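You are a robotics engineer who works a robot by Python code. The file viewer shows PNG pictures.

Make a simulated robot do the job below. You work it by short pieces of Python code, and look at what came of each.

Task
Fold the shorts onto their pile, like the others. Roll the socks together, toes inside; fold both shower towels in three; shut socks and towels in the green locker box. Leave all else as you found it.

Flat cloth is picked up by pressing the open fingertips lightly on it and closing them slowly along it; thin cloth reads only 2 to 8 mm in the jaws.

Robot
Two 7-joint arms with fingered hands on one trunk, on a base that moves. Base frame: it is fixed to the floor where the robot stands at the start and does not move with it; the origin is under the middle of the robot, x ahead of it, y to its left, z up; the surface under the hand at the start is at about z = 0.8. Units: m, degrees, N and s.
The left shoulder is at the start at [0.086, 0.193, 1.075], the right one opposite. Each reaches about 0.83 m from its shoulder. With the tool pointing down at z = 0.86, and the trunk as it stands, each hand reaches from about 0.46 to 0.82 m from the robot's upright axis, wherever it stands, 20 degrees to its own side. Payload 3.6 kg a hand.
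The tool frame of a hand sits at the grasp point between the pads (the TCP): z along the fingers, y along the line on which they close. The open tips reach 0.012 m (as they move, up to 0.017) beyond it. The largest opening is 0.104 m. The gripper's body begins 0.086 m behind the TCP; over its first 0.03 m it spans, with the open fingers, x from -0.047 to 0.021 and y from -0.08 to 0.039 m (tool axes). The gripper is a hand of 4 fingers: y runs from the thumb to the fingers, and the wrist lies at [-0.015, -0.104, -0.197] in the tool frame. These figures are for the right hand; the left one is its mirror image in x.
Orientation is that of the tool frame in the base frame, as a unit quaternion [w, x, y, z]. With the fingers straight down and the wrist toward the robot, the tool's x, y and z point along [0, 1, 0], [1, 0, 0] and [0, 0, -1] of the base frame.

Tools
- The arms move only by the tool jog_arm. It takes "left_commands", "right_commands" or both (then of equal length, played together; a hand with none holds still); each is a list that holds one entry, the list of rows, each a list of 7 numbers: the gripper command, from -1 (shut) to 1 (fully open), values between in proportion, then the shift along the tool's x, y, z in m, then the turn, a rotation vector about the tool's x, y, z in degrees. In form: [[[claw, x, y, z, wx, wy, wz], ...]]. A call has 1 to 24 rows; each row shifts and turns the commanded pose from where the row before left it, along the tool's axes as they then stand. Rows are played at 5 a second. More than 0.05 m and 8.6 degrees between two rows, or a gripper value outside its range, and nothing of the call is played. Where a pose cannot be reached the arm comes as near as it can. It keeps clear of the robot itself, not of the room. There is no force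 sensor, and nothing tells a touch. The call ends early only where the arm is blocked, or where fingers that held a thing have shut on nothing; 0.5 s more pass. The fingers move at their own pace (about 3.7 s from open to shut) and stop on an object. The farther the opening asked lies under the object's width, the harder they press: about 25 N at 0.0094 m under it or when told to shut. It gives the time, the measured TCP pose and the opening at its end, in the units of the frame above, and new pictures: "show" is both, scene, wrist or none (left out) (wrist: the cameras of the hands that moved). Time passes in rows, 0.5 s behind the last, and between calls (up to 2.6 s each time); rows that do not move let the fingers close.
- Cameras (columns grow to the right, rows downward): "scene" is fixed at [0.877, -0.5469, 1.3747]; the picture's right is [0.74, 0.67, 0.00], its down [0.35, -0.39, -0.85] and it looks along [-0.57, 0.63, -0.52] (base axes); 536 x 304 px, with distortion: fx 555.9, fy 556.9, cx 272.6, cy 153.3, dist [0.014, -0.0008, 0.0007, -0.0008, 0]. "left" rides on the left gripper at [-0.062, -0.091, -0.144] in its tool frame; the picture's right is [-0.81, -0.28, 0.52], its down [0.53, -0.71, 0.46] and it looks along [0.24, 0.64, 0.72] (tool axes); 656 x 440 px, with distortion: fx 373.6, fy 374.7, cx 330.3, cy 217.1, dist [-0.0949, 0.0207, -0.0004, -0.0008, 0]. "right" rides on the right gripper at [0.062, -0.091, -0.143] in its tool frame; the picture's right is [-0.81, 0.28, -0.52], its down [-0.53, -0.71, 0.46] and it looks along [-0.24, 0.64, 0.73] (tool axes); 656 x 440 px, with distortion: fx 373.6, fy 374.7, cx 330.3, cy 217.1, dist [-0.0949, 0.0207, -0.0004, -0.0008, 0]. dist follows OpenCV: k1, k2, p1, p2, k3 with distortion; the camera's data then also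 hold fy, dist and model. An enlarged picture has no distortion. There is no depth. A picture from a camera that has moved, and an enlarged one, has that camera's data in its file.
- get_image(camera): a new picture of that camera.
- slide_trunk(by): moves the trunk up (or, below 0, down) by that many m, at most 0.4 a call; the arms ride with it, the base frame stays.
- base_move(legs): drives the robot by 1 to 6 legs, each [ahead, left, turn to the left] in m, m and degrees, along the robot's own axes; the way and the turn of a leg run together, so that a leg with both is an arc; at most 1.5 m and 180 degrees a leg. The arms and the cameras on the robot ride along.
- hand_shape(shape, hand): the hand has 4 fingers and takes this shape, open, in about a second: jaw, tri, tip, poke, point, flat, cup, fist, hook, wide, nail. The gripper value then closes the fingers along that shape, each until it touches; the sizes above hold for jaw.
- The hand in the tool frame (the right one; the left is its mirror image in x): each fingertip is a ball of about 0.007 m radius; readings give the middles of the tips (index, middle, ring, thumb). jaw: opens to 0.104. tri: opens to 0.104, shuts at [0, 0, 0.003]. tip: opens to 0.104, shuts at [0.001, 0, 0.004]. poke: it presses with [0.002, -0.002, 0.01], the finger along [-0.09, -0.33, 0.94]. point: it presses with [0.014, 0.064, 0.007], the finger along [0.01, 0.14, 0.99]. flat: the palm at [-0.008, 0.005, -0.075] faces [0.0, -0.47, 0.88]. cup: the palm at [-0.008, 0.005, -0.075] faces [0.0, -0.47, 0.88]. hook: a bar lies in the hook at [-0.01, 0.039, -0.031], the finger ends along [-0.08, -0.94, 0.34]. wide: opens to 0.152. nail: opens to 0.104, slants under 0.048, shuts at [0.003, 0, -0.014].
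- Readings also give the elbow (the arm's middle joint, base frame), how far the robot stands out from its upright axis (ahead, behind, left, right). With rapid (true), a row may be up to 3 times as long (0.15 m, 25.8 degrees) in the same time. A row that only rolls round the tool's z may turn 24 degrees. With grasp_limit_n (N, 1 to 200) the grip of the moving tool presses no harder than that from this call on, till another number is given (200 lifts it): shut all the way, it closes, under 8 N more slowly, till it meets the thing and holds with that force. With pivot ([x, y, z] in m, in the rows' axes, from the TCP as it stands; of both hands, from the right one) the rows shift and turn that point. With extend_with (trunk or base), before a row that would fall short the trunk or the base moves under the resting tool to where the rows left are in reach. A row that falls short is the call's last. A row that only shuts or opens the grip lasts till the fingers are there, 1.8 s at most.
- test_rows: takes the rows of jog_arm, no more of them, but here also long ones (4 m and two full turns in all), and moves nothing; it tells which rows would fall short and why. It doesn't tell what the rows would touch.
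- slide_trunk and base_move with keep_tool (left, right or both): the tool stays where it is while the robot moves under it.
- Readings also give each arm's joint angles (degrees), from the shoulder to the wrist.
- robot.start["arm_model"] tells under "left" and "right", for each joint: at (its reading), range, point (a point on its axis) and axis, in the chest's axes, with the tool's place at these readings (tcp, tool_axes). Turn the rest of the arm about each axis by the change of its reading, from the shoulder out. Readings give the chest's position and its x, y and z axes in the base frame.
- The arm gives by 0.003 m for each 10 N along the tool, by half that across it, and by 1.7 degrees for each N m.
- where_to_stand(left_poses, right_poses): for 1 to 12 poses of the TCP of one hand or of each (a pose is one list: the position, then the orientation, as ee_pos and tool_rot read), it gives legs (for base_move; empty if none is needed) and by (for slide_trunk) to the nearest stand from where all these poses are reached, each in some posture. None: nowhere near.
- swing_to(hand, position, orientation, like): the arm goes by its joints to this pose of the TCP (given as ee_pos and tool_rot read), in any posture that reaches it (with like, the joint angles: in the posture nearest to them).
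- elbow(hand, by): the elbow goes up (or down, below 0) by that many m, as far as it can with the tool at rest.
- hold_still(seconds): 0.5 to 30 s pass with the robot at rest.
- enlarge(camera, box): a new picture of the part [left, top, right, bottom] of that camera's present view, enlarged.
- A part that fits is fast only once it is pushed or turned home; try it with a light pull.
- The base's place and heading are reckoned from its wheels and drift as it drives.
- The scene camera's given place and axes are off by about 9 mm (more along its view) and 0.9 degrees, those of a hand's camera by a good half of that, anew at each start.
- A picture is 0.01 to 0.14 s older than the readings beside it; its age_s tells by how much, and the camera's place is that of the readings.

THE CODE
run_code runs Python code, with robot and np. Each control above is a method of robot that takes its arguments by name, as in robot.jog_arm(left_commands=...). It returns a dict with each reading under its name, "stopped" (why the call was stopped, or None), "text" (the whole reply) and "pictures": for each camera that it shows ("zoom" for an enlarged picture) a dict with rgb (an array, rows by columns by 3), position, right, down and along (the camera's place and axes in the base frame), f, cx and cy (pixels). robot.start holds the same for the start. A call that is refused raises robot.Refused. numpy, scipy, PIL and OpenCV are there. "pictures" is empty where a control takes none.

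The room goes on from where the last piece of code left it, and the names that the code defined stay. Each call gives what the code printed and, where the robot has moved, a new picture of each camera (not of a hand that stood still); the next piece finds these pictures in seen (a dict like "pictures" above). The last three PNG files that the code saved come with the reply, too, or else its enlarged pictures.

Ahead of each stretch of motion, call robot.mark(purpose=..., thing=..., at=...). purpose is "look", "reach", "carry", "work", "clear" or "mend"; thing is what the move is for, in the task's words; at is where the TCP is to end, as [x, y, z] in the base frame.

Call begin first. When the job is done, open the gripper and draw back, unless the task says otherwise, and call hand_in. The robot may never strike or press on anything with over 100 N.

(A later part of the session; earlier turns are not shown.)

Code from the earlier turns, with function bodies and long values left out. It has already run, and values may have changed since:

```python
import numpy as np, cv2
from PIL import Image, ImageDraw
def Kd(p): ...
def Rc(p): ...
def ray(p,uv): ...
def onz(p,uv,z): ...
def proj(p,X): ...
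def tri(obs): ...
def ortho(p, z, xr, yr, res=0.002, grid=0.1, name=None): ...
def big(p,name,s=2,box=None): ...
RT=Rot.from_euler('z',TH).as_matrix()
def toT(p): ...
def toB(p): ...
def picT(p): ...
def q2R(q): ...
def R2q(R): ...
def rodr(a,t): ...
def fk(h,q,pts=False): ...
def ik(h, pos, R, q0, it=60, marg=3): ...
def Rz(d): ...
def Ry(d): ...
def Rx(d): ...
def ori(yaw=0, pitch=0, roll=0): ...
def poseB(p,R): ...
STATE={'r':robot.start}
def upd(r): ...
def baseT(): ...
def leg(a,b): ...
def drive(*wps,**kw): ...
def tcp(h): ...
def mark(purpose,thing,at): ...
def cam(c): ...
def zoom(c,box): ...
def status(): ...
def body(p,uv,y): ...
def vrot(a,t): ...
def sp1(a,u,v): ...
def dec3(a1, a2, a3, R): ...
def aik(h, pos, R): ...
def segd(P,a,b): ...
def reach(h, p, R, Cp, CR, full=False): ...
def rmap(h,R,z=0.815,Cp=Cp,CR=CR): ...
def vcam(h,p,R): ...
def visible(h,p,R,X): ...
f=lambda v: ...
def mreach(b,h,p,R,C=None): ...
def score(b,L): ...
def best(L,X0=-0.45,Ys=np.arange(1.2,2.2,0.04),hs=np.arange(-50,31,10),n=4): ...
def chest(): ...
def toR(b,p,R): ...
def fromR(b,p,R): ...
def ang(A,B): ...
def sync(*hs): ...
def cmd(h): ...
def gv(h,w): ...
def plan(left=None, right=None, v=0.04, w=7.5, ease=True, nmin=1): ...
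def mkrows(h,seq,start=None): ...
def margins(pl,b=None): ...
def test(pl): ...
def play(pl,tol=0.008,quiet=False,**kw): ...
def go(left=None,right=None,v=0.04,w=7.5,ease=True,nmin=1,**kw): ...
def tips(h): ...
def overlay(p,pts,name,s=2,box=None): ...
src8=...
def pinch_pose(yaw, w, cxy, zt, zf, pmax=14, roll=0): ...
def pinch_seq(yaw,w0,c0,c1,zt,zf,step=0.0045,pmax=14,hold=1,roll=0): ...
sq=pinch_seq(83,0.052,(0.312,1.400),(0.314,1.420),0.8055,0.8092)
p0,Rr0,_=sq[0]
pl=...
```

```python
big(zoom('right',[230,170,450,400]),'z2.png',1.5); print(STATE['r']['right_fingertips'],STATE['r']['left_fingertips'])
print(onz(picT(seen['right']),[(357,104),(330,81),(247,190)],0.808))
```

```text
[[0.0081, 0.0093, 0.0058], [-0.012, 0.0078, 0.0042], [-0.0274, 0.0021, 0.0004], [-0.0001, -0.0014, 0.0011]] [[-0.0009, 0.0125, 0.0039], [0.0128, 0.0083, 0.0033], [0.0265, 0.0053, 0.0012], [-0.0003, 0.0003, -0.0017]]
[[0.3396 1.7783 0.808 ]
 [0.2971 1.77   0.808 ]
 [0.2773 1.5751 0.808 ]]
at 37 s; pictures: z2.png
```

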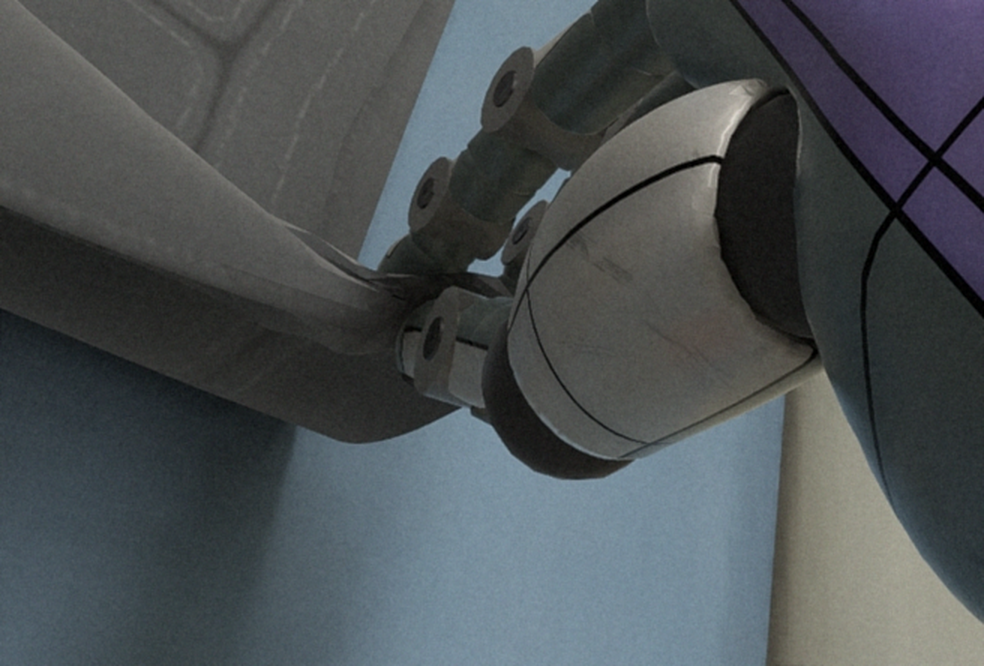

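```python
b=baseT()
r=drive((b[0],b[1]+0.18,b[2]))
status()
```

```text
legs [[0.107, 0.145, 0.0]] base [-0.4405  1.5008 36.3   ]
t 38.8 base [-0.4405  1.5008 36.3   ] chest [-0.385   1.5413  1.0867] trunk [-0.305, 0.231]
left [-0.107   1.6647  1.0005] z [-0.0013 -0.1718 -0.9851] y [-0.0016 -0.9851  0.1718] w 0.0055 q [118.6, 22.6, -64.5, 103.3, 123.3, -79.7, -42.8] elb [-0.3038  1.9603  1.06  ]
right [0.3107 1.6644 0.8992] z [ 0.2042 -0.0031 -0.9789] y [0.0325 0.9995 0.0037] w 0.0 q [-40.8, 137.5, 60.2, 53.0, 135.3, -49.6, -60.0] elb [0.0523 1.3854 1.126 ]
at 39 s; pictures: scene, right, left
```

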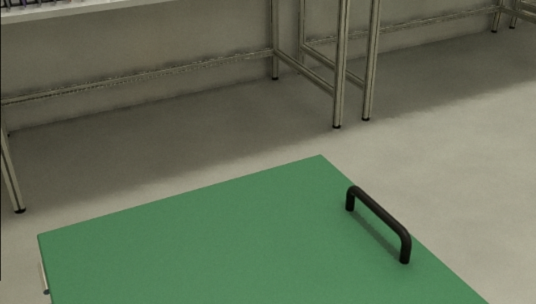

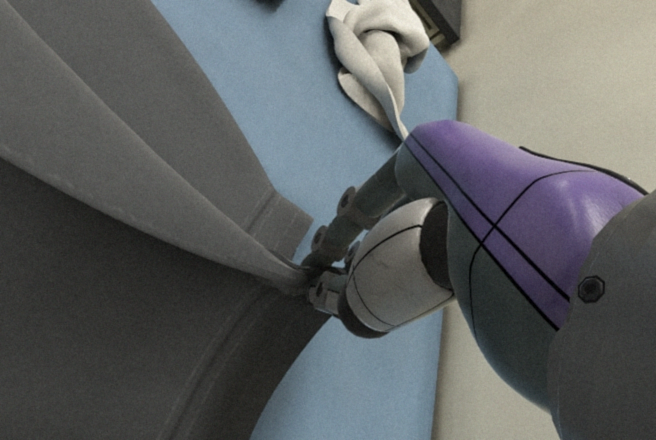

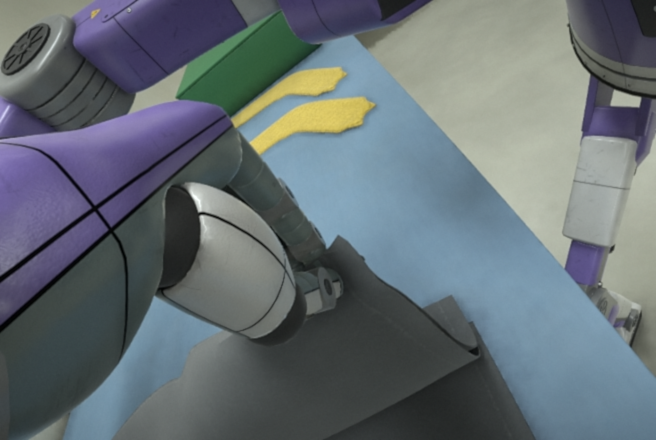

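```python
print(onz(picT(seen['right']),[(313,220),(275,189)],0.808))
pl=plan(left=[([-0.110,1.775,0.935],ori(-90,22)),([-0.113,1.848,0.838],ori(-90,32))],
        right=[([0.313,1.712,0.872],ori(90,-12,-17)),([0.316,1.742,0.832],ori(90,-25,-20))],v=0.025)
margins(pl)
play(pl)
```

```text
[[0.3379 1.771  0.808 ]
 [0.2952 1.7706 0.808 ]]
left 11 rows, margins [36, 35, 34, 32, 30, 28, 27, 26, 23, 22, 20]
right 11 rows, margins [49, 48, 45, 42, 39, 35, 29, 20, -99, -99, -99]
left at [-0.1113  1.7628  0.9441] err [  1.7 -85.2 106.1] mm 11.5 deg, width 0.0055
right at [0.3115 1.7016 0.879 ] err [ -4.5 -40.4  47. ] mm 16.6 deg, width 0.0
OFF PATH: time_s: 40.9
left_ee_pos: [1.6946, -0.4983, 0.9441]
left_tool_rot: [-0.101, -0.564, 0.806, 0.146]
left_grip_width: 0.0055
left_shape: jaw
left_fingertips: [[-0.0009, 0.0125, 0.0039], [0.0128, 0.0083, 0.0033], [0.0265, 0.0053, 0.0012], [-0.0003, 0.0003, -0.0017]]
left_joint angles: [105.8, 34.1, -61.1, 94.6, 129.3, -86.2, -64.4]
left_elbow: [1.992, -0.335, 1.005]
right_ee_pos: [1.4924, -0.8747, 0.8
at 41 s; pictures: scene, right, left
```

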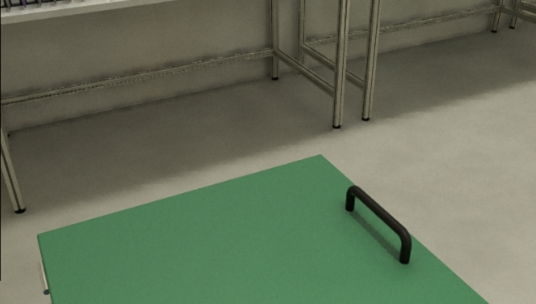

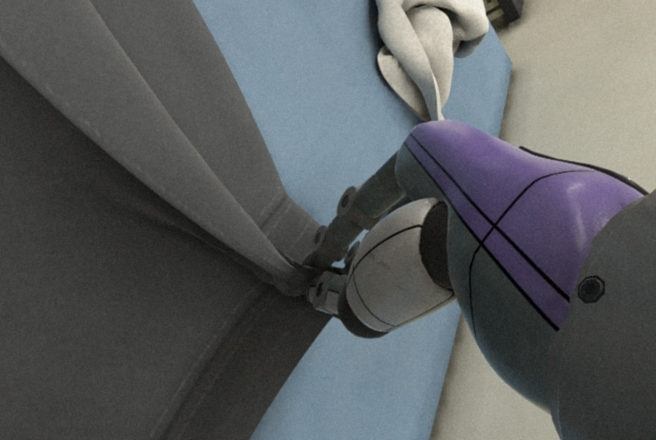

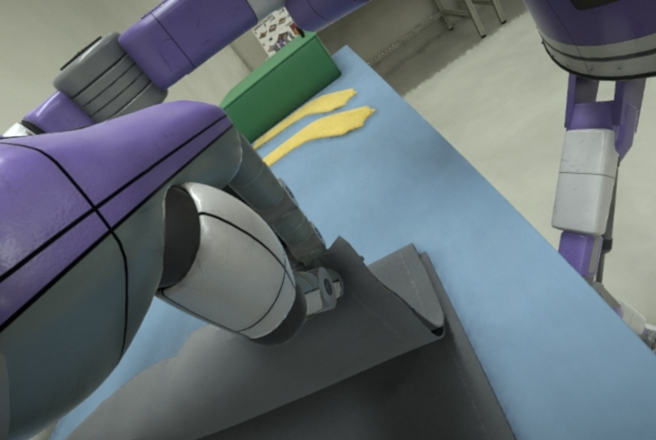

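```python
print(STATE['r']['text'][-700:]); status()
src9=r'''
def ok(pl,show=False):
    N=len(next(iter(pl.values()))); idx=np.unique(np.linspace(0,N-1,min(N,24)).round().astype(int))
    r=robot.test_rows(**{h+'_commands':[mkrows(h,[seq[i] for i in idx])] for h,seq in pl.items()})
    good=r['text'].startswith('every row is in reach')
    if show or not good: margins(pl)
    if not good: print('TEST:',r['text'][:900])
    return good
class Halt(Exception): pass
def run(pl,**kw):
    if not ok(pl): raise Halt('not in reach; nothing moved')
    if not play(pl,**kw): raise Halt('off path')
def go(left=None,right=None,v=0.04,w=7.5,ease=True,nmin=1,**kw): run(plan(left,right,v,w,ease,nmin),**kw)
'''
open('geo9.py','w').write(src9); exec(src9)
for o in ((85,-12,-28),(80,-15,-30),(90,-10,-25),(80,-20,-35)):
    pl=plan(left=[([-0.113,1.848,0.838],ori(-90,32))],right=[([0.316,1.742,0.832],ori(*o))],v=0.025)
    print(o,ok(pl,True))
```

```text
042], [-0.0274, 0.0021, 0.0004], [-0.0001, -0.0014, 0.0011]]
right_joint angles: [-50.4, 146.6, 77.2, 43.7, 112.0, -57.5, -53.7]
right_elbow: [1.337, -0.542, 1.098]
right hand out of reach, approached as far as the arm can: row 5 (row 5: joint 2 at its end (1 is at the shoulder); short by 0.007 m and 2.0 degrees)
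left joints allow a turn about the tool's z of: [120.0, -260.0]
right joints allow a turn about the tool's z of: [80.0, 0.0]
trunk travel left (down, up): [-0.305, 0.231]
robot x, y, heading: [1.5612, -0.0995, -73.7]
stands out: [0.77, 0.28, 0.42, 0.42]
chest position: [1.5799, -0.1652, 1.0877]
chest axes: [[0.236, -0.7955, -0.5582], [0.9587, 0.2844, 0.0], [0.1588, -0.5351, 0.8297]]
t 40.9 base [-0.4405  1.5011 36.3   ] chest [-0.3851  1.5411  1.0877] trunk [-0.305, 0.231]
left [-0.1113  1.7628  0.9441] z [-0.0021 -0.3495 -0.9369] y [-0.0002 -0.9369  0.3495] w 0.0055 q [105.8, 34.1, -61.1, 94.6, 129.3, -86.2, -64.4] elb [-0.3665  1.9864  1.005 ]
right [0.3115 1.7016 0.879 ] z [ 0.267  -0.1525 -0.9516] y [ 0.0048  0.9876 -0.1569] w 0.0 q [-50.4, 146.6, 77.2, 43.7, 112.0, -57.5, -53.7] elb [0.052  1.4417 1.098 ]
left 7 rows, margins [29, 28, 27, 26, 23, 22, 20]
right 7 rows, margins [42, 44, 45, 46, 47, 47, 47]
TEST: right hand would fall short: row 3, 4, 5, 6 (row 3: joint 2 at its end (1 is at the shoulder); short by 0.004 m and 0.0 degrees; another posture of the arm reaches the last pose; with extend_with the robot looks for a place from which the rows are in reach)
left fingertips at the last pose, as now bent (base frame): [[1.763, -0.521, 0.842], [1.763, -0.535, 0.841], [1.761, -0.55, 0.841], [1.775, -0.526, 0.84]]
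right fingertips at the last pose, as now bent (base frame): [[1.537, -0.892, 0.823], [1.531, -0.908, 0.833], [1.522, -0.917, 0.844], [1.526, -0.893, 0.832]]
(85, -12, -28) False
left 7 rows, margins [29, 28, 27, 26, 23, 22, 20]
right 7 rows, margins [42, 44, 45, 46, 46, 46, 46]
TEST: right hand would fall short: row 3, 4, 5, 6, 7 (row 3: joint 2 at its end (1 is at the shoulder); short by 0.011 m and 3.0 degrees; another posture of the arm reaches the last pose; with extend_with the robot looks for a place from which the rows are in reach)
left fingertips at the last pose, as now bent (base frame): [[1.763, -0.521, 0.842], [1.763, -0.535, 0.841], [1.761, -0.55, 0.841], [1.775, -0.526, 0.84]]
right fingertips at the last pose, as now bent (base frame): [[1.537, -0.893, 0.822], [1.53, -0.908, 0.833], [1.521, -0.917, 0.844], [1.527, -0.893, 0.832]]
(80, -15, -30) False
left 7 rows, margins [29, 28, 27, 26, 23, 22, 20]
right 7 rows, margins [41, 42, 43, 43, 43, 43, 43]
TEST: right hand would fall short: row 3, 4, 5, 6 (row 3: joint 2 at its end (1 is at the shoulder); short by 0.007 m and 1.0 degrees; another posture of the arm reaches the last pose; with extend_with the robot looks for a place from which the rows are in reach)
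left fingertips at the last pose, as now bent (base frame): [[1.763, -0.521, 0.842], [1.763, -0.535, 0.841], [1.761, -0.55, 0.841], [1.775, -0.526, 0.84]]
right fingertips at the last pose, as now bent (base frame): [[1.538, -0.891, 0.823], [1.532, -0.908, 0.833], [1.524, -0.918, 0.843], [1.527, -0.893, 0.832]]
(90, -10, -25) False
left 7 rows, margins [29, 28, 27, 26, 23, 22, 20]
right 7 rows, margins [42, 45, 46, 47, 47, 47, 46]
TEST: right hand would fall short: row 2, 3, 4, 5, 6, 7 (row 2: joint 2 at its end (1 is at the shoulder); short by 0.003 m and 1.0 degrees; another posture of the arm reaches the last pose; with extend_with the robot looks for a place from which the rows are in reach)
left fingertips at the last pose, as now bent (base frame): [[1.763, -0.521, 0.842], [1.763, -0.535, 0.841], [1.761, -0.55, 0.841], [1.775, -0.526, 0.84]]
right fingertips at the last pose, as now bent (base frame): [[1.535, -0.893, 0.821], [1.53, -0.908, 0.833], [1.523, -0.917, 0.846], [1.527, -0.893, 0.832]]
(80, -20, -35) False
at 41 s; pictures: scene
```

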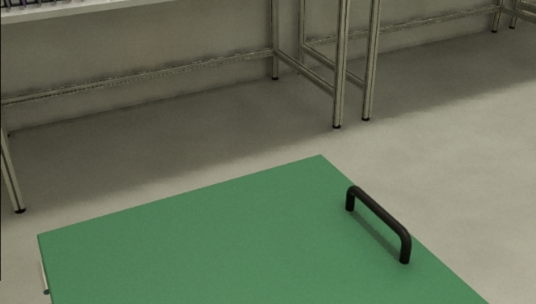

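```python
def postures(h,p,R,near=None,b=None):
    C=chest(); pr,Rr=toR(baseT() if b is None else b,p,R); s=aik(h,C[1].T@(pr-C[0]),C[1].T@Rr)
    if s is None: return []
    Q,mg,E,W=s; Ez=E@C[1].T+C[0]
    return [(Q[i].round(0).astype(int).tolist(),int(mg[i]),Ez[i].round(3).tolist()) for i in np.where((mg>0)&(Q[:,5]<10))[0]]
for x in postures('right',*tcp('right'))[::2]: print(x)
print()
for x in postures('right',[0.316,1.742,0.832],ori(85,-12,-26))[::2]: print(x)
```

```text
([129, 33, -102, 43, 111, -58, -54], 40, [0.362, -0.339, 1.096])
([124, 34, -88, 43, 99, -62, -52], 41, [0.362, -0.341, 1.079])
([119, 33, -74, 43, 88, -67, -52], 41, [0.363, -0.338, 1.061])
([114, 31, -60, 43, 77, -72, -53], 41, [0.365, -0.332, 1.045])
([110, 29, -47, 43, 67, -76, -54], 39, [0.367, -0.323, 1.03])
([107, 25, -34, 43, 56, -80, -56], 35, [0.37, -0.311, 1.017])
([105, 22, -22, 43, 45, -84, -59], 31, [0.373, -0.297, 1.008])
([104, 18, -10, 43, 34, -87, -63], 28, [0.377, -0.281, 1.001])
([104, 13, 1, 43, 24, -89, -67], 26, [0.381, -0.264, 0.998])
([104, 9, 12, 43, 13, -90, -71], 24, [0.384, -0.247, 0.999])
([105, 5, 23, 43, 1, -91, -76], 24, [0.388, -0.231, 1.003])
([107, 1, 34, 43, -10, -90, -80], 24, [0.391, -0.215, 1.011])
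([110, -2, 46, 43, -21, -89, -85], 21, [0.394, -0.202, 1.022])
([113, -5, 57, 43, -32, -87, -89], 18, [0.396, -0.191, 1.036])
([117, -7, 69, 43, -43, -84, -93], 16, [0.398, -0.183, 1.051])
([121, -8, 80, 43, -53, -81, -96], 15, [0.399, -0.178, 1.068])
([126, -8, 92, 43, -64, -77, -98], 14, [0.398, -0.177, 1.085])
([130, -7, 104, 43, -74, -73, -100], 15, [0.398, -0.179, 1.103])
([134, -6, 116, 43, -85, -68, -101], 16, [0.396, -0.185, 1.119])
([138, -4, 127, 43, -96, -64, -101], 19, [0.394, -0.194, 1.134])
([141, -1, 138, 43, -108, -59, -100], 8, [0.391, -0.206, 1.147])
([142, 27, -142, 43, 151, -48, -65], 5, [0.366, -0.316, 1.142])
([138, 30, -129, 43, 137, -50, -60], 18, [0.364, -0.327, 1.128])
([134, 32, -115, 43, 124, -54, -56], 31, [0.363, -0.335, 1.113])
([-51, 147, 78, 43, 111, -58, -54], 0, [0.362, -0.339, 1.096])
([-56, 146, 92, 43, 99, -62, -52], 0, [0.362, -0.341, 1.079])

([123, 28, -100, 46, 91, -49, -39], 44, [0.374, -0.314, 1.068])
([118, 29, -86, 46, 80, -53, -40], 44, [0.373, -0.315, 1.049])
([113, 28, -73, 46, 70, -58, -41], 44, [0.372, -0.312, 1.03])
([108, 26, -59, 46, 60, -63, -44], 44, [0.371, -0.305, 1.013])
([104, 23, -47, 46, 50, -67, -47], 44, [0.371, -0.295, 0.997])
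([101, 20, -34, 46, 41, -70, -51], 42, [0.372, -0.281, 0.983])
([99, 16, -23, 46, 31, -73, -55], 38, [0.372, -0.265, 0.973])
([98, 11, -11, 46, 22, -75, -59], 34, [0.374, -0.247, 0.966])
([97, 7, 0, 46, 12, -77, -64], 29, [0.376, -0.229, 0.963])
([98, 2, 11, 46, 2, -77, -69], 25, [0.378, -0.21, 0.964])
([99, -2, 22, 46, -8, -77, -74], 20, [0.38, -0.191, 0.969])
([101, -6, 33, 46, -18, -76, -79], 16, [0.382, -0.174, 0.978])
([104, -10, 45, 46, -27, -74, -84], 13, [0.385, -0.16, 0.99])
([108, -13, 57, 46, -37, -71, -88], 10, [0.387, -0.148, 1.005])
([112, -15, 69, 46, -47, -68, -92], 8, [0.389, -0.14, 1.021])
([116, -16, 81, 46, -56, -64, -95], 7, [0.391, -0.135, 1.04])
([121, -16, 94, 46, -66, -60, -98], 7, [0.393, -0.134, 1.059])
([126, -15, 106, 46, -76, -55, -100], 7, [0.394, -0.137, 1.078])
([130, -13, 118, 46, -86, -51, -101], 9, [0.395, -0.144, 1.095])
([134, -11, 130, 46, -98, -46, -101], 12, [0.395, -0.154, 1.111])
([137, -8, 142, 46, -110, -41, -99], 5, [0.394, -0.168, 1.125])
([136, 22, -139, 46, 129, -35, -47], 8, [0.381, -0.289, 1.118])
([133, 25, -126, 46, 115, -39, -42], 20, [0.379, -0.301, 1.104])
([128, 27, -113, 46, 102, -44, -40], 33, [0.376, -0.31, 1.087])
at 41 s; pictures: none, as the robot has not moved
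```

```python
b=baseT()
r=drive((b[0],b[1]+0.13,b[2]),keep_tool='both'); sync(); status()
go(left=[([-0.113,1.848,0.838],ori(-90,32))],right=[([0.316,1.742,0.832],ori(88,-20,-20))],v=0.025)
```

```text
legs [[0.077, 0.105, 0.0]] base [-0.4389  1.6325 36.2   ]
t 44.6 base [-0.4389  1.6325 36.2   ] chest [-0.3824  1.6732  1.0869] trunk [-0.305, 0.231]
left [-0.1075  1.7643  0.9444] z [-0.0014 -0.345  -0.9386] y [ 0.0001 -0.9386  0.345 ] w 0.0055 q [106.6, 23.8, -65.9, 107.4, 120.9, -70.5, -48.0] elb [-0.3146  2.0894  0.999 ]
right [0.3155 1.7037 0.8791] z [ 0.2681 -0.1505 -0.9516] y [ 0.0031  0.9878 -0.1554] w 0.0 q [-46.5, 124.6, 75.3, 63.5, 111.1, -57.4, -56.7] elb [0.0493 1.4525 1.102 ]
left at [-0.113   1.8478  0.8377] err [ 0.  -0.2 -0.3] mm 0.2 deg, width 0.0055
right at [0.3155 1.742  0.832 ] err [-0.5 -0.   0. ] mm 0.3 deg, width 0.0
at 47 s; pictures: scene, right, left
```

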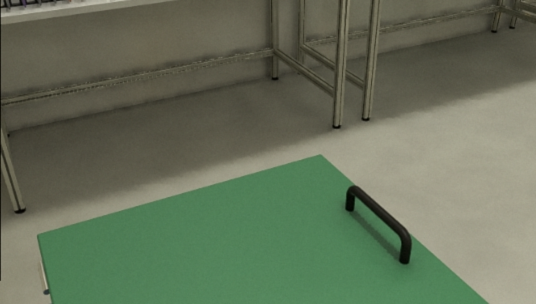

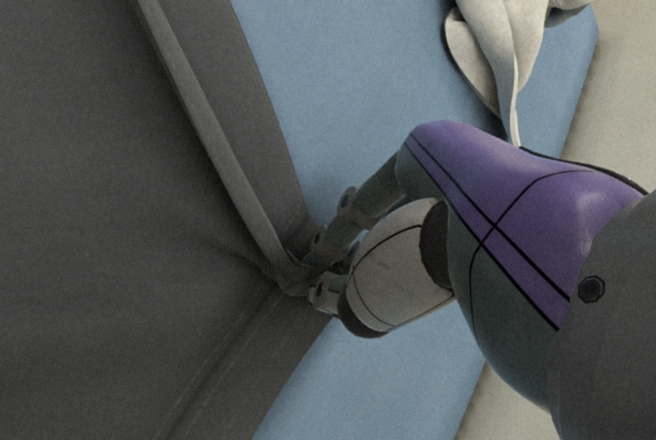

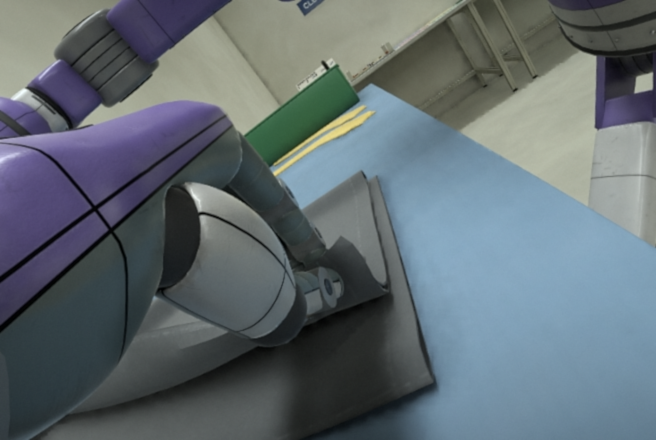

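```python
A5={k:picT(v) for k,v in seen.items()}
print('lower hem corner',onz(A5['left'],(435,383),0.806),'inner low',onz(A5['left'],(377,177),0.806),'inner top',onz(A5['left'],(362,171),0.815))
for z in (0.812,0.82,0.83): print(z,'crease',onz(A5['left'],(387,292),z))
for z in (0.83,0.84,0.85,0.86): print(z,'flap corner',onz(A5['left'],(340,236),z))
print(tips('left')); print(tips('right'))
print('R lower edge',onz(A5['right'],[(232,0),(270,100),(305,200),(312,225)],0.808))
big(zoom('left',[230,150,470,410]),'z1.png',1.5); big(zoom('right',[150,130,400,380]),'z2.png',1.5)
```

```text
lower hem corner [-0.1417  1.897   0.806 ] inner low [-0.1412  1.6125  0.806 ] inner top [-0.129   1.5883  0.815 ]
0.812 crease [-0.1316  1.8343  0.812 ]
0.82 crease [-0.1352  1.8477  0.82  ]
0.83 crease [-0.1396  1.8644  0.83  ]
0.83 flap corner [-0.113   1.7729  0.83  ]
0.84 flap corner [-0.1208  1.8008  0.84  ]
0.85 flap corner [-0.1285  1.8287  0.85  ]
0.86 flap corner [-0.1362  1.8566  0.86  ]
[[-0.1139  1.8351  0.841 ]
 [-0.1002  1.839   0.8393]
 [-0.0865  1.8426  0.8396]
 [-0.1133  1.8484  0.8393]]
[[0.3101 1.748  0.8211]
 [0.3285 1.7489 0.8295]
 [0.3416 1.7462 0.8398]
 [0.316  1.7403 0.8315]]
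R lower edge [[0.1972 1.8188 0.808 ]
 [0.2414 1.7983 0.808 ]
 [0.289  1.7742 0.808 ]
 [0.301  1.767  0.808 ]]
at 47 s; pictures: z1.png, z2.png
```

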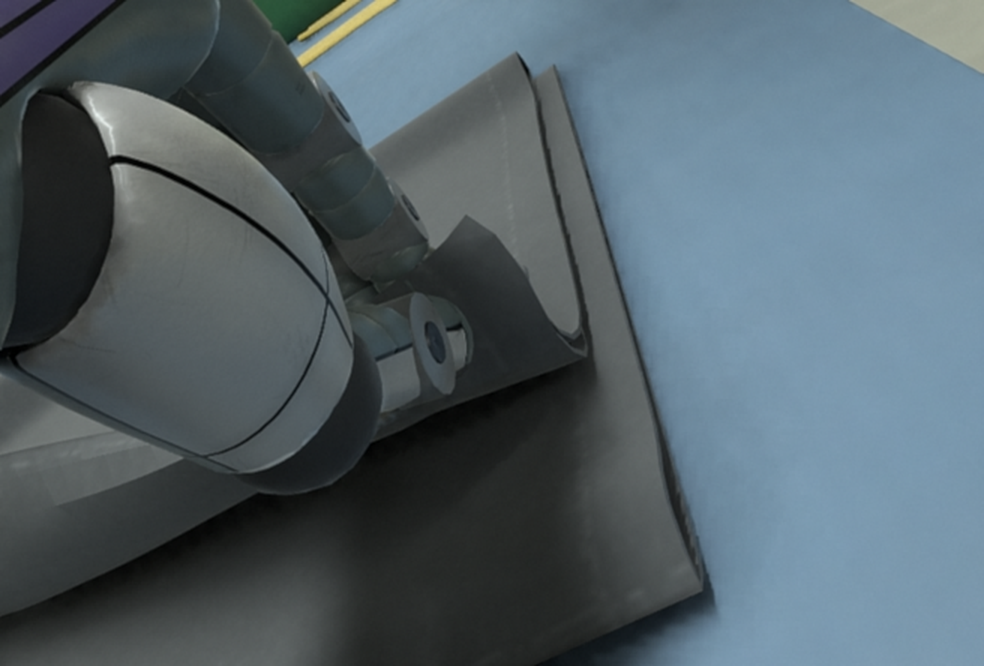

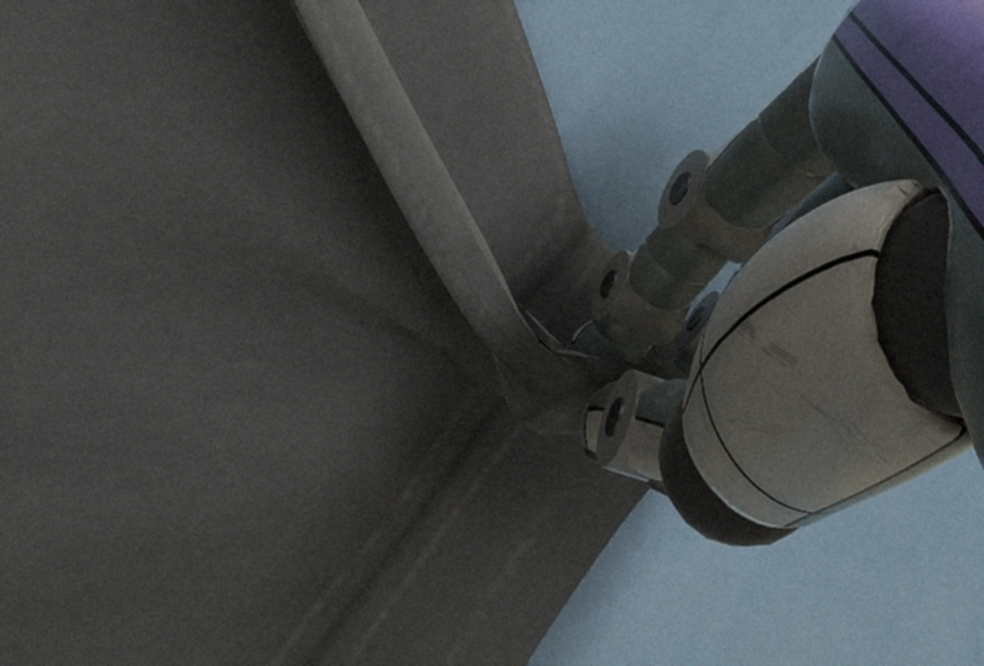

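```python
go(left=[([-0.120,1.884,0.830],ori(-90,36))],right=[([0.316,1.760,0.830],ori(88,-22,-20))],v=0.012)
mark('clear','shorts',[0.30,1.79,0.90])
pl=plan(left=[([-0.120,1.905,0.836],ori(-90,36),0.03),([-0.120,1.93,0.90],ori(-85,25),0.05)],
        right=[([0.316,1.778,0.838],ori(88,-22,-20),0.03),([0.295,1.785,0.91],ori(80,-10,-15),0.05)],v=0.025)
run(pl)
```

```text
left at [-0.1196  1.8833  0.8305] err [ 0.4 -0.7  0.5] mm 0.2 deg, width 0.0051
right at [0.3152 1.7601 0.83  ] err [-0.8  0.1  0. ] mm 0.2 deg, width 0.0
left at [-0.1201  1.9299  0.9004] err [-0.1 -0.1  0.4] mm 0.1 deg, width 0.048
right at [0.2947 1.7848 0.9103] err [-0.3 -0.2  0.3] mm 0.1 deg, width 0.048
at 51 s; pictures: scene, right, left
```

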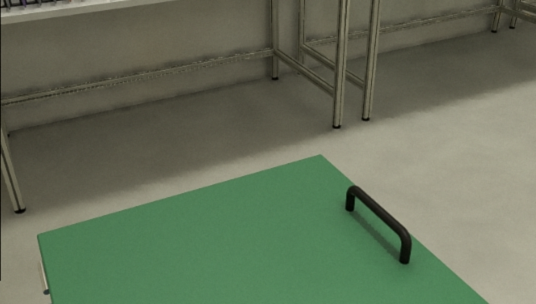

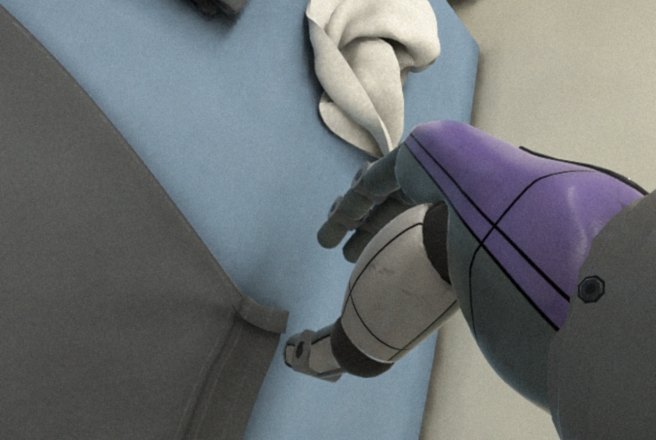

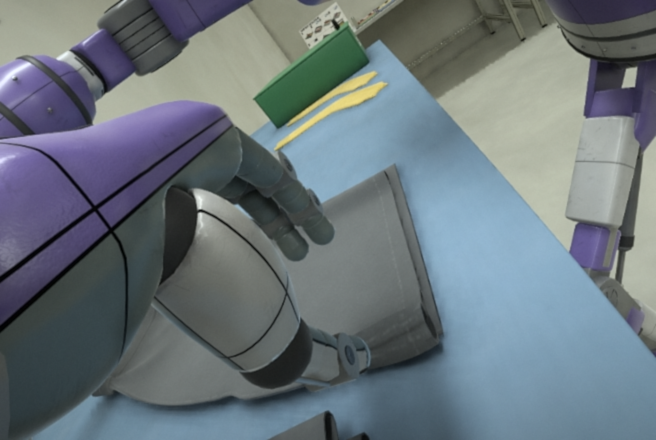

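```python
A6={k:picT(v) for k,v in seen.items()}
big(zoom('left',[290,140,480,400]),'z1.png',1.5); big(zoom('right',[130,230,330,440]),'z2.png',1.5)
a=ortho(A6['left'],0.812,(-0.25,0.5),(1.45,2.05),0.001,0.05)
b=ortho(A6['right'],0.812,(-0.25,0.5),(1.45,2.05),0.001,0.05)
Image.fromarray(np.hstack([a,b])).save('o1.png')
```

```text
at 51 s; pictures: z1.png, z2.png, o1.png
```

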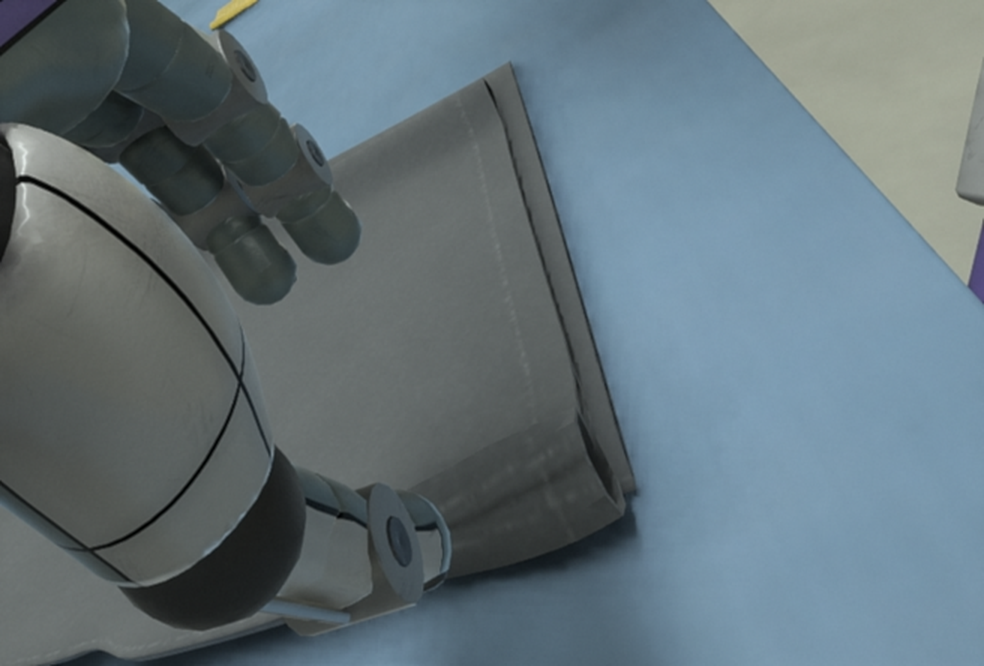

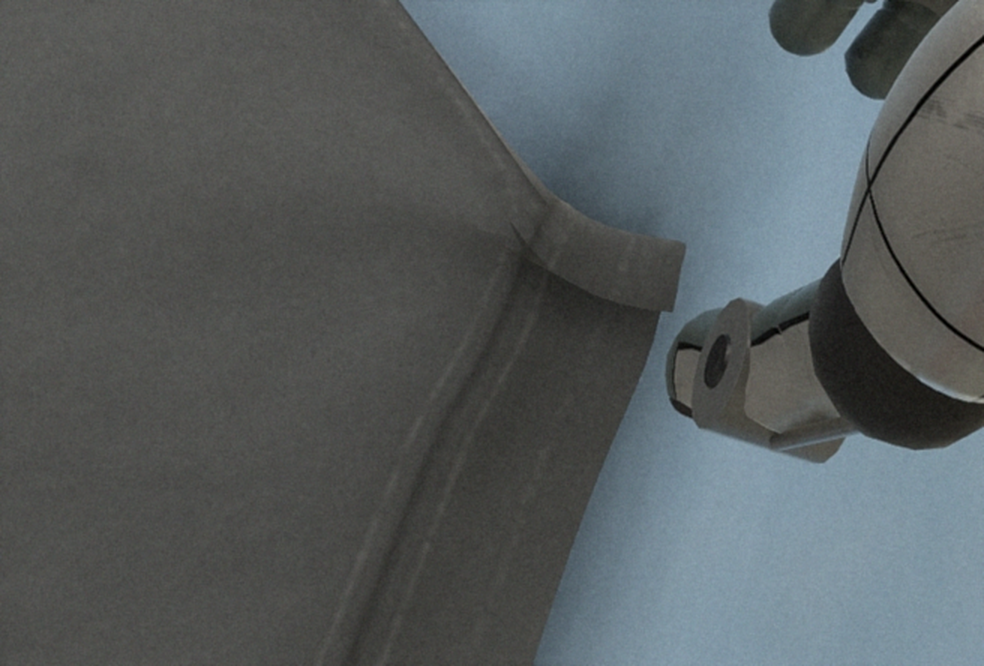

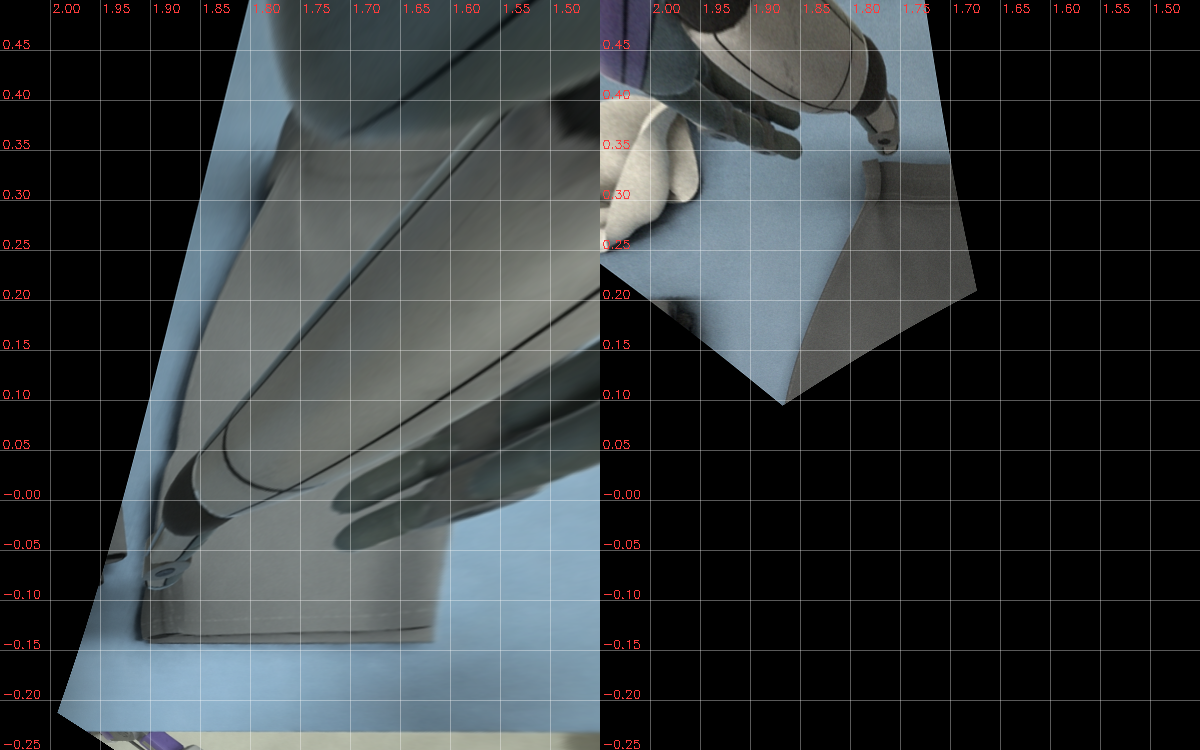

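```python
mark('reach','shorts',[0.32,1.755,0.813])
r=drive((-0.435,1.685,0)); sync(); status()
```

```text
legs [[0.02, 0.05, -36.2]] base [-0.434   1.6816  0.3   ]
t 53.5 base [-0.434   1.6816  0.3   ] chest [-0.3647  1.6825  1.0862] trunk [-0.305, 0.231]
left [-0.0013  1.7335  0.9004] z [-0.2219 -0.3635 -0.9048] y [-0.4706 -0.7728  0.4259] w 0.0488 q [98.0, 40.3, -59.4, 93.2, 130.3, -84.5, -71.7] elb [-0.1142  2.0591  0.977 ]
right [0.247  1.3712 0.9098] z [ 0.0583 -0.3005 -0.952 ] y [ 0.7104  0.6824 -0.1719] w 0.0488 q [-41.0, 135.3, 70.6, 64.1, 104.8, -56.7, -33.1] elb [-0.1121  1.2905  1.128 ]
at 54 s; pictures: scene, right, left
```

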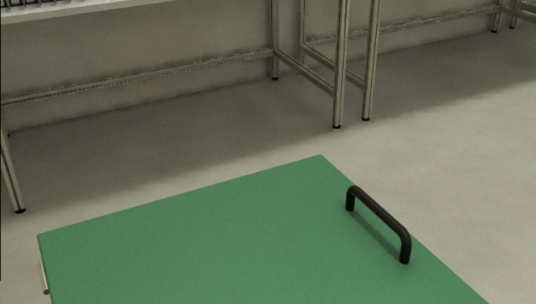

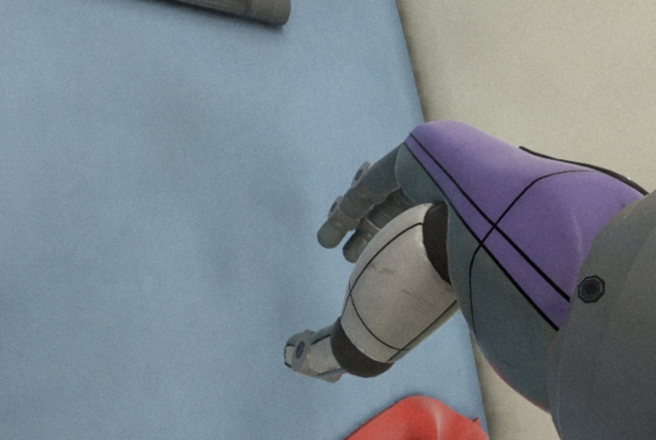

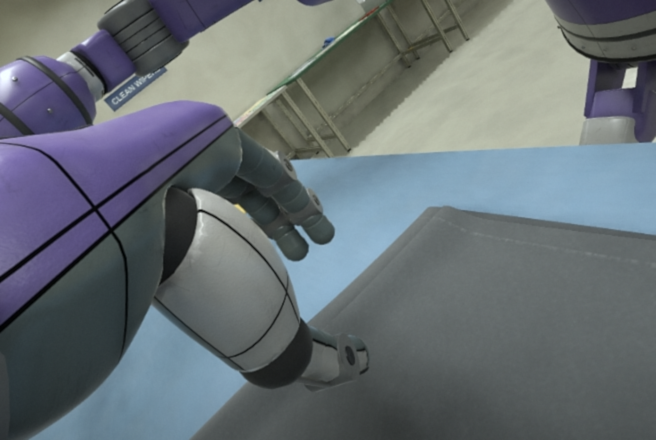

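```python
A7={k:picT(v) for k,v in seen.items()}
print('fold waist end',onz(A7['right'],[(287,24),(289,5),(180,2)],0.812),'hem inner',onz(A7['left'],[(428,208),(445,206)],0.808))
pl=plan(left=[([0.16,1.78,0.97],ori(-60,10),0.055),([0.30,1.775,0.92],ori(-15,0),0.055)],right=[([0.28,1.48,0.95],ori(28,-3,-5),0.055),([0.30,1.60,0.92],ori(15,0),0.055)])
print(ok(pl,True))
C=chest(); print(reach('right',*toR(baseT(),[0.30,1.60,0.93],ori(15)),*C,True))
```

```text
fold waist end [[0.338  1.5884 0.812 ]
 [0.3449 1.6094 0.812 ]
 [0.2405 1.5823 0.812 ]] hem inner [[-0.1399  1.6139  0.808 ]
 [-0.145   1.6327  0.808 ]]
left 16 rows, margins [32, 34, 36, 38, 42, 46, 48, 50, 50, 50, 49, 49, 48, 47, 46, 43]
right 16 rows, margins [45, 45, 44, 43, 43, 43, 44, 44, 44, 43, 44, 45, 46, 46, 44, 43]
TEST: right hand would fall short: row 10, 11, 12, 13, 14, 15, 16 (row 10: joint 2 at its end (1 is at the shoulder); short by 0.008 m and 1.0 degrees; another posture of the arm reaches the last pose; with extend_with the robot looks for a place from which the rows are in reach)
left fingertips at the last pose, as now bent (base frame): [[1.542, -0.912, 0.916], [1.556, -0.921, 0.916], [1.569, -0.931, 0.92], [1.584, -0.862, 0.917]]
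right fingertips at the last pose, as now bent (base frame): [[1.404, -0.861, 0.916], [1.387, -0.86, 0.916], [1.37, -0.859, 0.92], [1.404, -0.796, 0.917]]
False
(np.float64(42.640616082769725), array([125.4583,  19.6406, -81.2393,  55.9824,  71.86  , -64.0348,
        23.5595]), array([ 0.3885, -0.2705,  1.0871]))
at 54 s; pictures: scene
```

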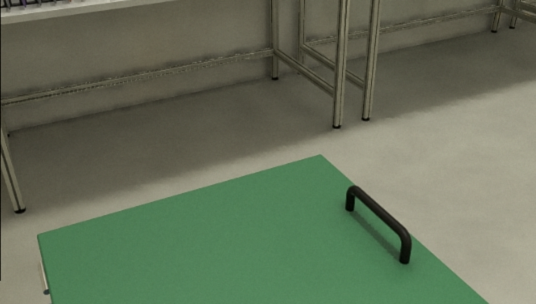

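```python
def swingpath(h,q1,n=9):
    q0=np.array(STATE['r'][h+'_joint angles']); C=chest(); b=baseT()
    for a in np.linspace(0,1,n):
        p,R,P,A=fk(h,q0+(np.array(q1)-q0)*a,True)
        f=lambda x: fromR(b,C[1]@x+C[0],np.eye(3))[0]
        print(round(a,2),'tcp',f(p),'wrist',f(P[5]),'elbow',f(P[3]))
m,qn,E=reach('right',*toR(baseT(),[0.30,1.60,0.94],ori(15)),*C,True)
swingpath('right',qn)
```

```text
0.0 tcp [0.2467 1.3716 0.9097] wrist [0.1716 1.3498 1.1193] elbow [-0.1116  1.2908  1.1281]
0.12 tcp [0.188  1.1657 0.9855] wrist [0.0955 1.1981 1.1865] elbow [-0.191   1.2342  1.1658]
0.25 tcp [0.0808 1.0281 0.9795] wrist [-0.0075  1.0776  1.179 ] elbow [-0.2701  1.1952  1.1478]
0.38 tcp [0.0061 0.9868 0.8906] wrist [-0.0766  1.0153  1.0964] elbow [-0.3155  1.1785  1.0856]
0.5 tcp [0.0148 1.0427 0.7791] wrist [-0.0672  1.0259  0.9865] elbow [-0.3071  1.1863  1.0094]
0.62 tcp [0.0952 1.1709 0.7169] wrist [0.017  1.1074 0.9166] elbow [-0.2477  1.2181  0.9555]
0.75 tcp [0.1942 1.3315 0.7359] wrist [0.1258 1.2421 0.9293] elbow [-0.1614  1.2706  0.951 ]
0.88 tcp [0.2662 1.4838 0.8206] wrist [0.1986 1.4022 1.0176] elbow [-0.0833  1.3382  1.0023]
1.0 tcp [0.3    1.6001 0.94  ] wrist [0.2031 1.5586 1.1372] elbow [-0.0441  1.4142  1.0939]
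at 54 s; pictures: none, as the robot has not moved
```

```python
def swing(h,p,R,like=None):
    kw=dict(hand=h,position=[float(v) for v in toB(p)],orientation=R2q(RT@R))
    if like is not None: kw['like']=[float(v) for v in like]
    r=upd(robot.swing_to(**kw)); sync(h); return r
mark('reach','shorts',[0.30,1.60,0.94])
try:
    r=swing('right',[0.30,1.60,0.94],ori(15),qn); status()
except robot.Refused as e: print('refused',e)
```

```text
t 59.4 base [-0.4339  1.6816  0.2   ] chest [-0.3648  1.6825  1.087 ] trunk [-0.305, 0.231]
left [-0.0013  1.7332  0.9003] z [-0.2219 -0.3635 -0.9048] y [-0.4706 -0.7728  0.4259] w 0.0488 q [97.9, 40.3, -59.4, 93.2, 130.3, -84.5, -71.8] elb [-0.1138  2.0582  0.977 ]
right [0.2995 1.5999 0.9395] z [-0.0044  0.0007 -1.    ] y [ 0.9656  0.26   -0.0041] w 0.0488 q [125.4, 19.2, -79.0, 55.4, 71.1, -65.7, 22.6] elb [-0.0437  1.4154  1.089 ]
at 59 s; pictures: scene, right
```

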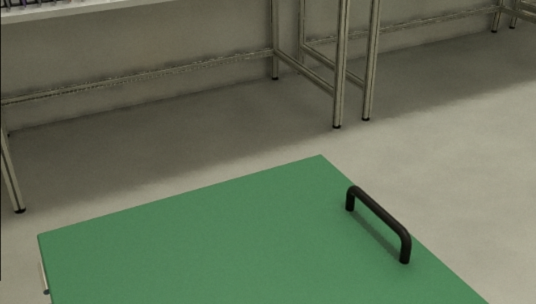

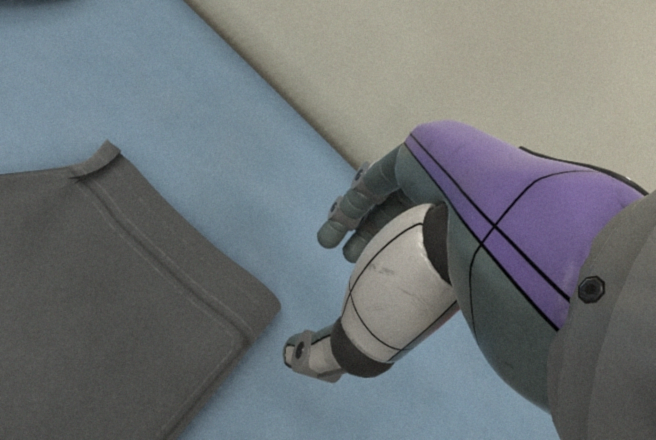

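```python
A8=picT(seen['right'])
print(onz(A8,[(281,307),(270,290),(200,232),(122,153),(108,141),(70,167),(250,345),(165,438)],0.815))
print('tri fold end',tri([(A8,(281,307)),(A7['right'],(287,24))]),'outer',tri([(A8,(108,141)),(A6['right'],(288,311))]))
pl=plan(left=[([0.16,1.78,0.96],ori(-60,10),0.052),([0.315,1.757,0.875],ori(-17,-3),0.052)],right=[([0.305,1.603,0.925],ori(15,-1),0.052),([0.315,1.612,0.875],ori(17,-3),0.052)])
mark('reach','shorts',[0.32,1.755,0.813])
run(pl); status()
```

```text
[[0.3405 1.594  0.815 ]
 [0.3448 1.6096 0.815 ]
 [0.3388 1.6812 0.815 ]
 [0.3399 1.7687 0.815 ]
 [0.3387 1.783  0.815 ]
 [0.3023 1.7781 0.815 ]
 [0.3006 1.5943 0.815 ]
 [0.2216 1.5991 0.815 ]]
tri fold end (array([0.344 , 1.593 , 0.8066]), [0.0009838710992852372, 0.0009838710992851195]) outer (array([0.3465, 1.7913, 0.7997]), [0.0002466504888988121, 0.00024665048889853673])
left at [0.3148 1.7574 0.8753] err [-0.2  0.4  0.3] mm 0.2 deg, width 0.0511
right at [0.3156 1.6119 0.8756] err [ 0.6 -0.1  0.6] mm 0.5 deg, width 0.0511
t 63.1 base [-0.434   1.6816  0.2   ] chest [-0.3648  1.6825  1.0865] trunk [-0.305, 0.231]
left [0.3148 1.7574 0.8753] z [-0.0503  0.0126 -0.9987] y [ 0.9558 -0.2893 -0.0518] w 0.0511 q [120.3, 11.6, -78.4, 40.8, 72.1, -61.0, 13.2] elb [-0.0376  1.9103  1.061 ]
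right [0.3156 1.6119 0.8756] z [-0.0456 -0.0151 -0.9988] y [ 0.9574  0.2847 -0.048 ] w 0.0511 q [120.3, 11.5, -78.3, 41.1, 71.3, -61.1, 14.1] elb [-0.0363  1.4564  1.061 ]
at 63 s; pictures: scene, right, left
```

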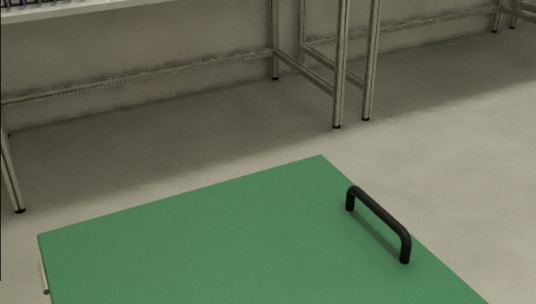

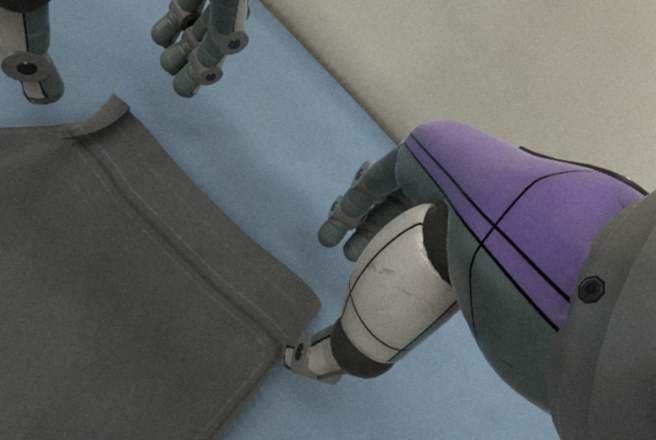

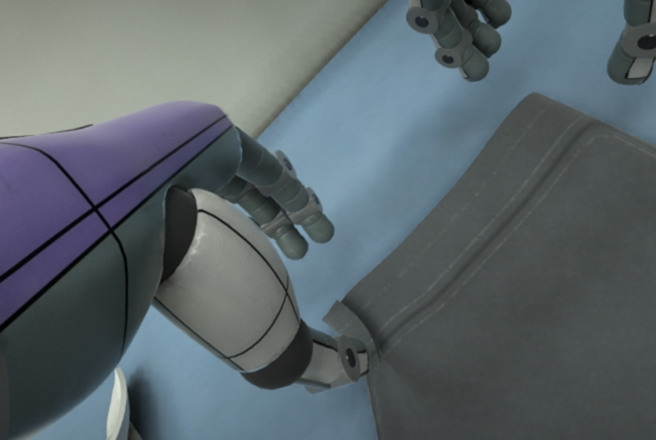

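```python
A9={k:picT(v) for k,v in seen.items()}
for a,b in (((114,94),(323,319)),((130,109),(340,301)),((317,297),(535,93)),((75,139),(378,358))):
    print(tri([(A9['right'],a),(A9['left'],b)]))
print(tips('left'),tips('right'))
print(proj(A9['right'],tips('left')),proj(A9['left'],tips('right')))
big(zoom('left',[290,270,420,400]),'z1.png',1.2); big(zoom('left',[470,60,640,200]),'z2.png',1.2)
```

```text
(array([0.3423, 1.789 , 0.809 ]), [0.0010481024948034575, 0.0010481024948032697])
(array([0.3393, 1.7708, 0.8153]), [0.0007285648716914339, 0.0007285648716915024])
(array([0.3214, 1.6091, 0.8501]), [5.658764018543997e-05, 5.6587640185301545e-05])
(array([0.3051, 1.7791, 0.7948]), [0.0017166714498250935, 0.0017166714498249378])
[[0.3452 1.7419 0.8696]
 [0.3491 1.7589 0.8692]
 [0.3545 1.7735 0.873 ]
 [0.2826 1.7672 0.8748]] [[0.3437 1.6265 0.87  ]
 [0.3496 1.6102 0.8703]
 [0.3555 1.5943 0.8742]
 [0.2827 1.6023 0.8745]]
[[187.2304  78.0256]
 [171.4123  54.0359]
 [162.8543  27.4306]
 [ 38.1412  74.6029]] [[474.1431  76.6032]
 [485.8416  51.6883]
 [495.3174  23.1424]
 [617.468   75.4796]]
at 63 s; pictures: z1.png, z2.png
```

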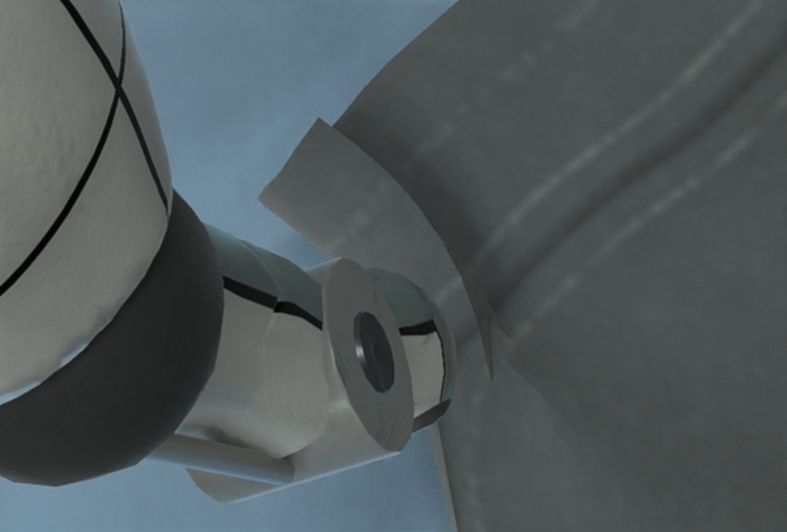

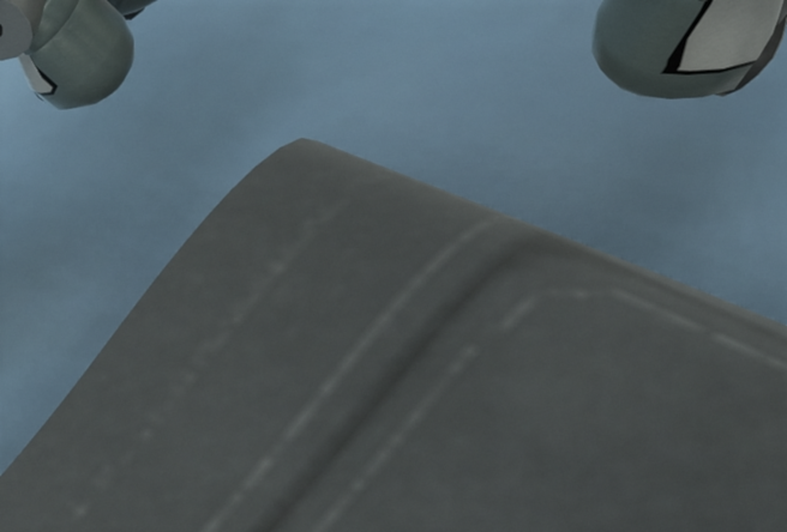

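```python
def dirv(yaw): return np.array([np.cos(np.radians(yaw)),np.sin(np.radians(yaw))])
cL=np.array([0.325,1.751]); cR=np.array([0.326,1.621])
sL=pinch_seq(-17,0.052,cL,cL-0.018*dirv(-17),0.8102,0.8070)
sR=pinch_seq(17,0.052,cR,cR-0.018*dirv(17),0.8102,0.8070)
go(left=[(sL[0][0]+[0,0,0.02],sL[0][1]),sL[0]],right=[(sR[0][0]+[0,0,0.02],sR[0][1]),sR[0]],v=[0.025,0.008])
print(tips('left'),tips('right'))
B0={h:cam(h) for h in ('left','right')}
Image.fromarray(np.hstack([B0['left']['rgb'],B0['right']['rgb']])).save('pre.png')
```

```text
left at [0.3247 1.7514 0.8148] err [-0.4  0.4  2.6] mm 0.2 deg, width 0.0511
right at [0.3269 1.6211 0.8158] err [0.8 0.  3.6] mm 0.2 deg, width 0.0511
[[0.3552 1.7359 0.8098]
 [0.359  1.7529 0.8094]
 [0.3644 1.7674 0.8133]
 [0.2925 1.7612 0.8136]] [[0.3549 1.6359 0.8108]
 [0.361  1.6197 0.8111]
 [0.3669 1.6038 0.8151]
 [0.2941 1.6112 0.8141]]
at 65 s; pictures: scene, right, left, pre.png
```

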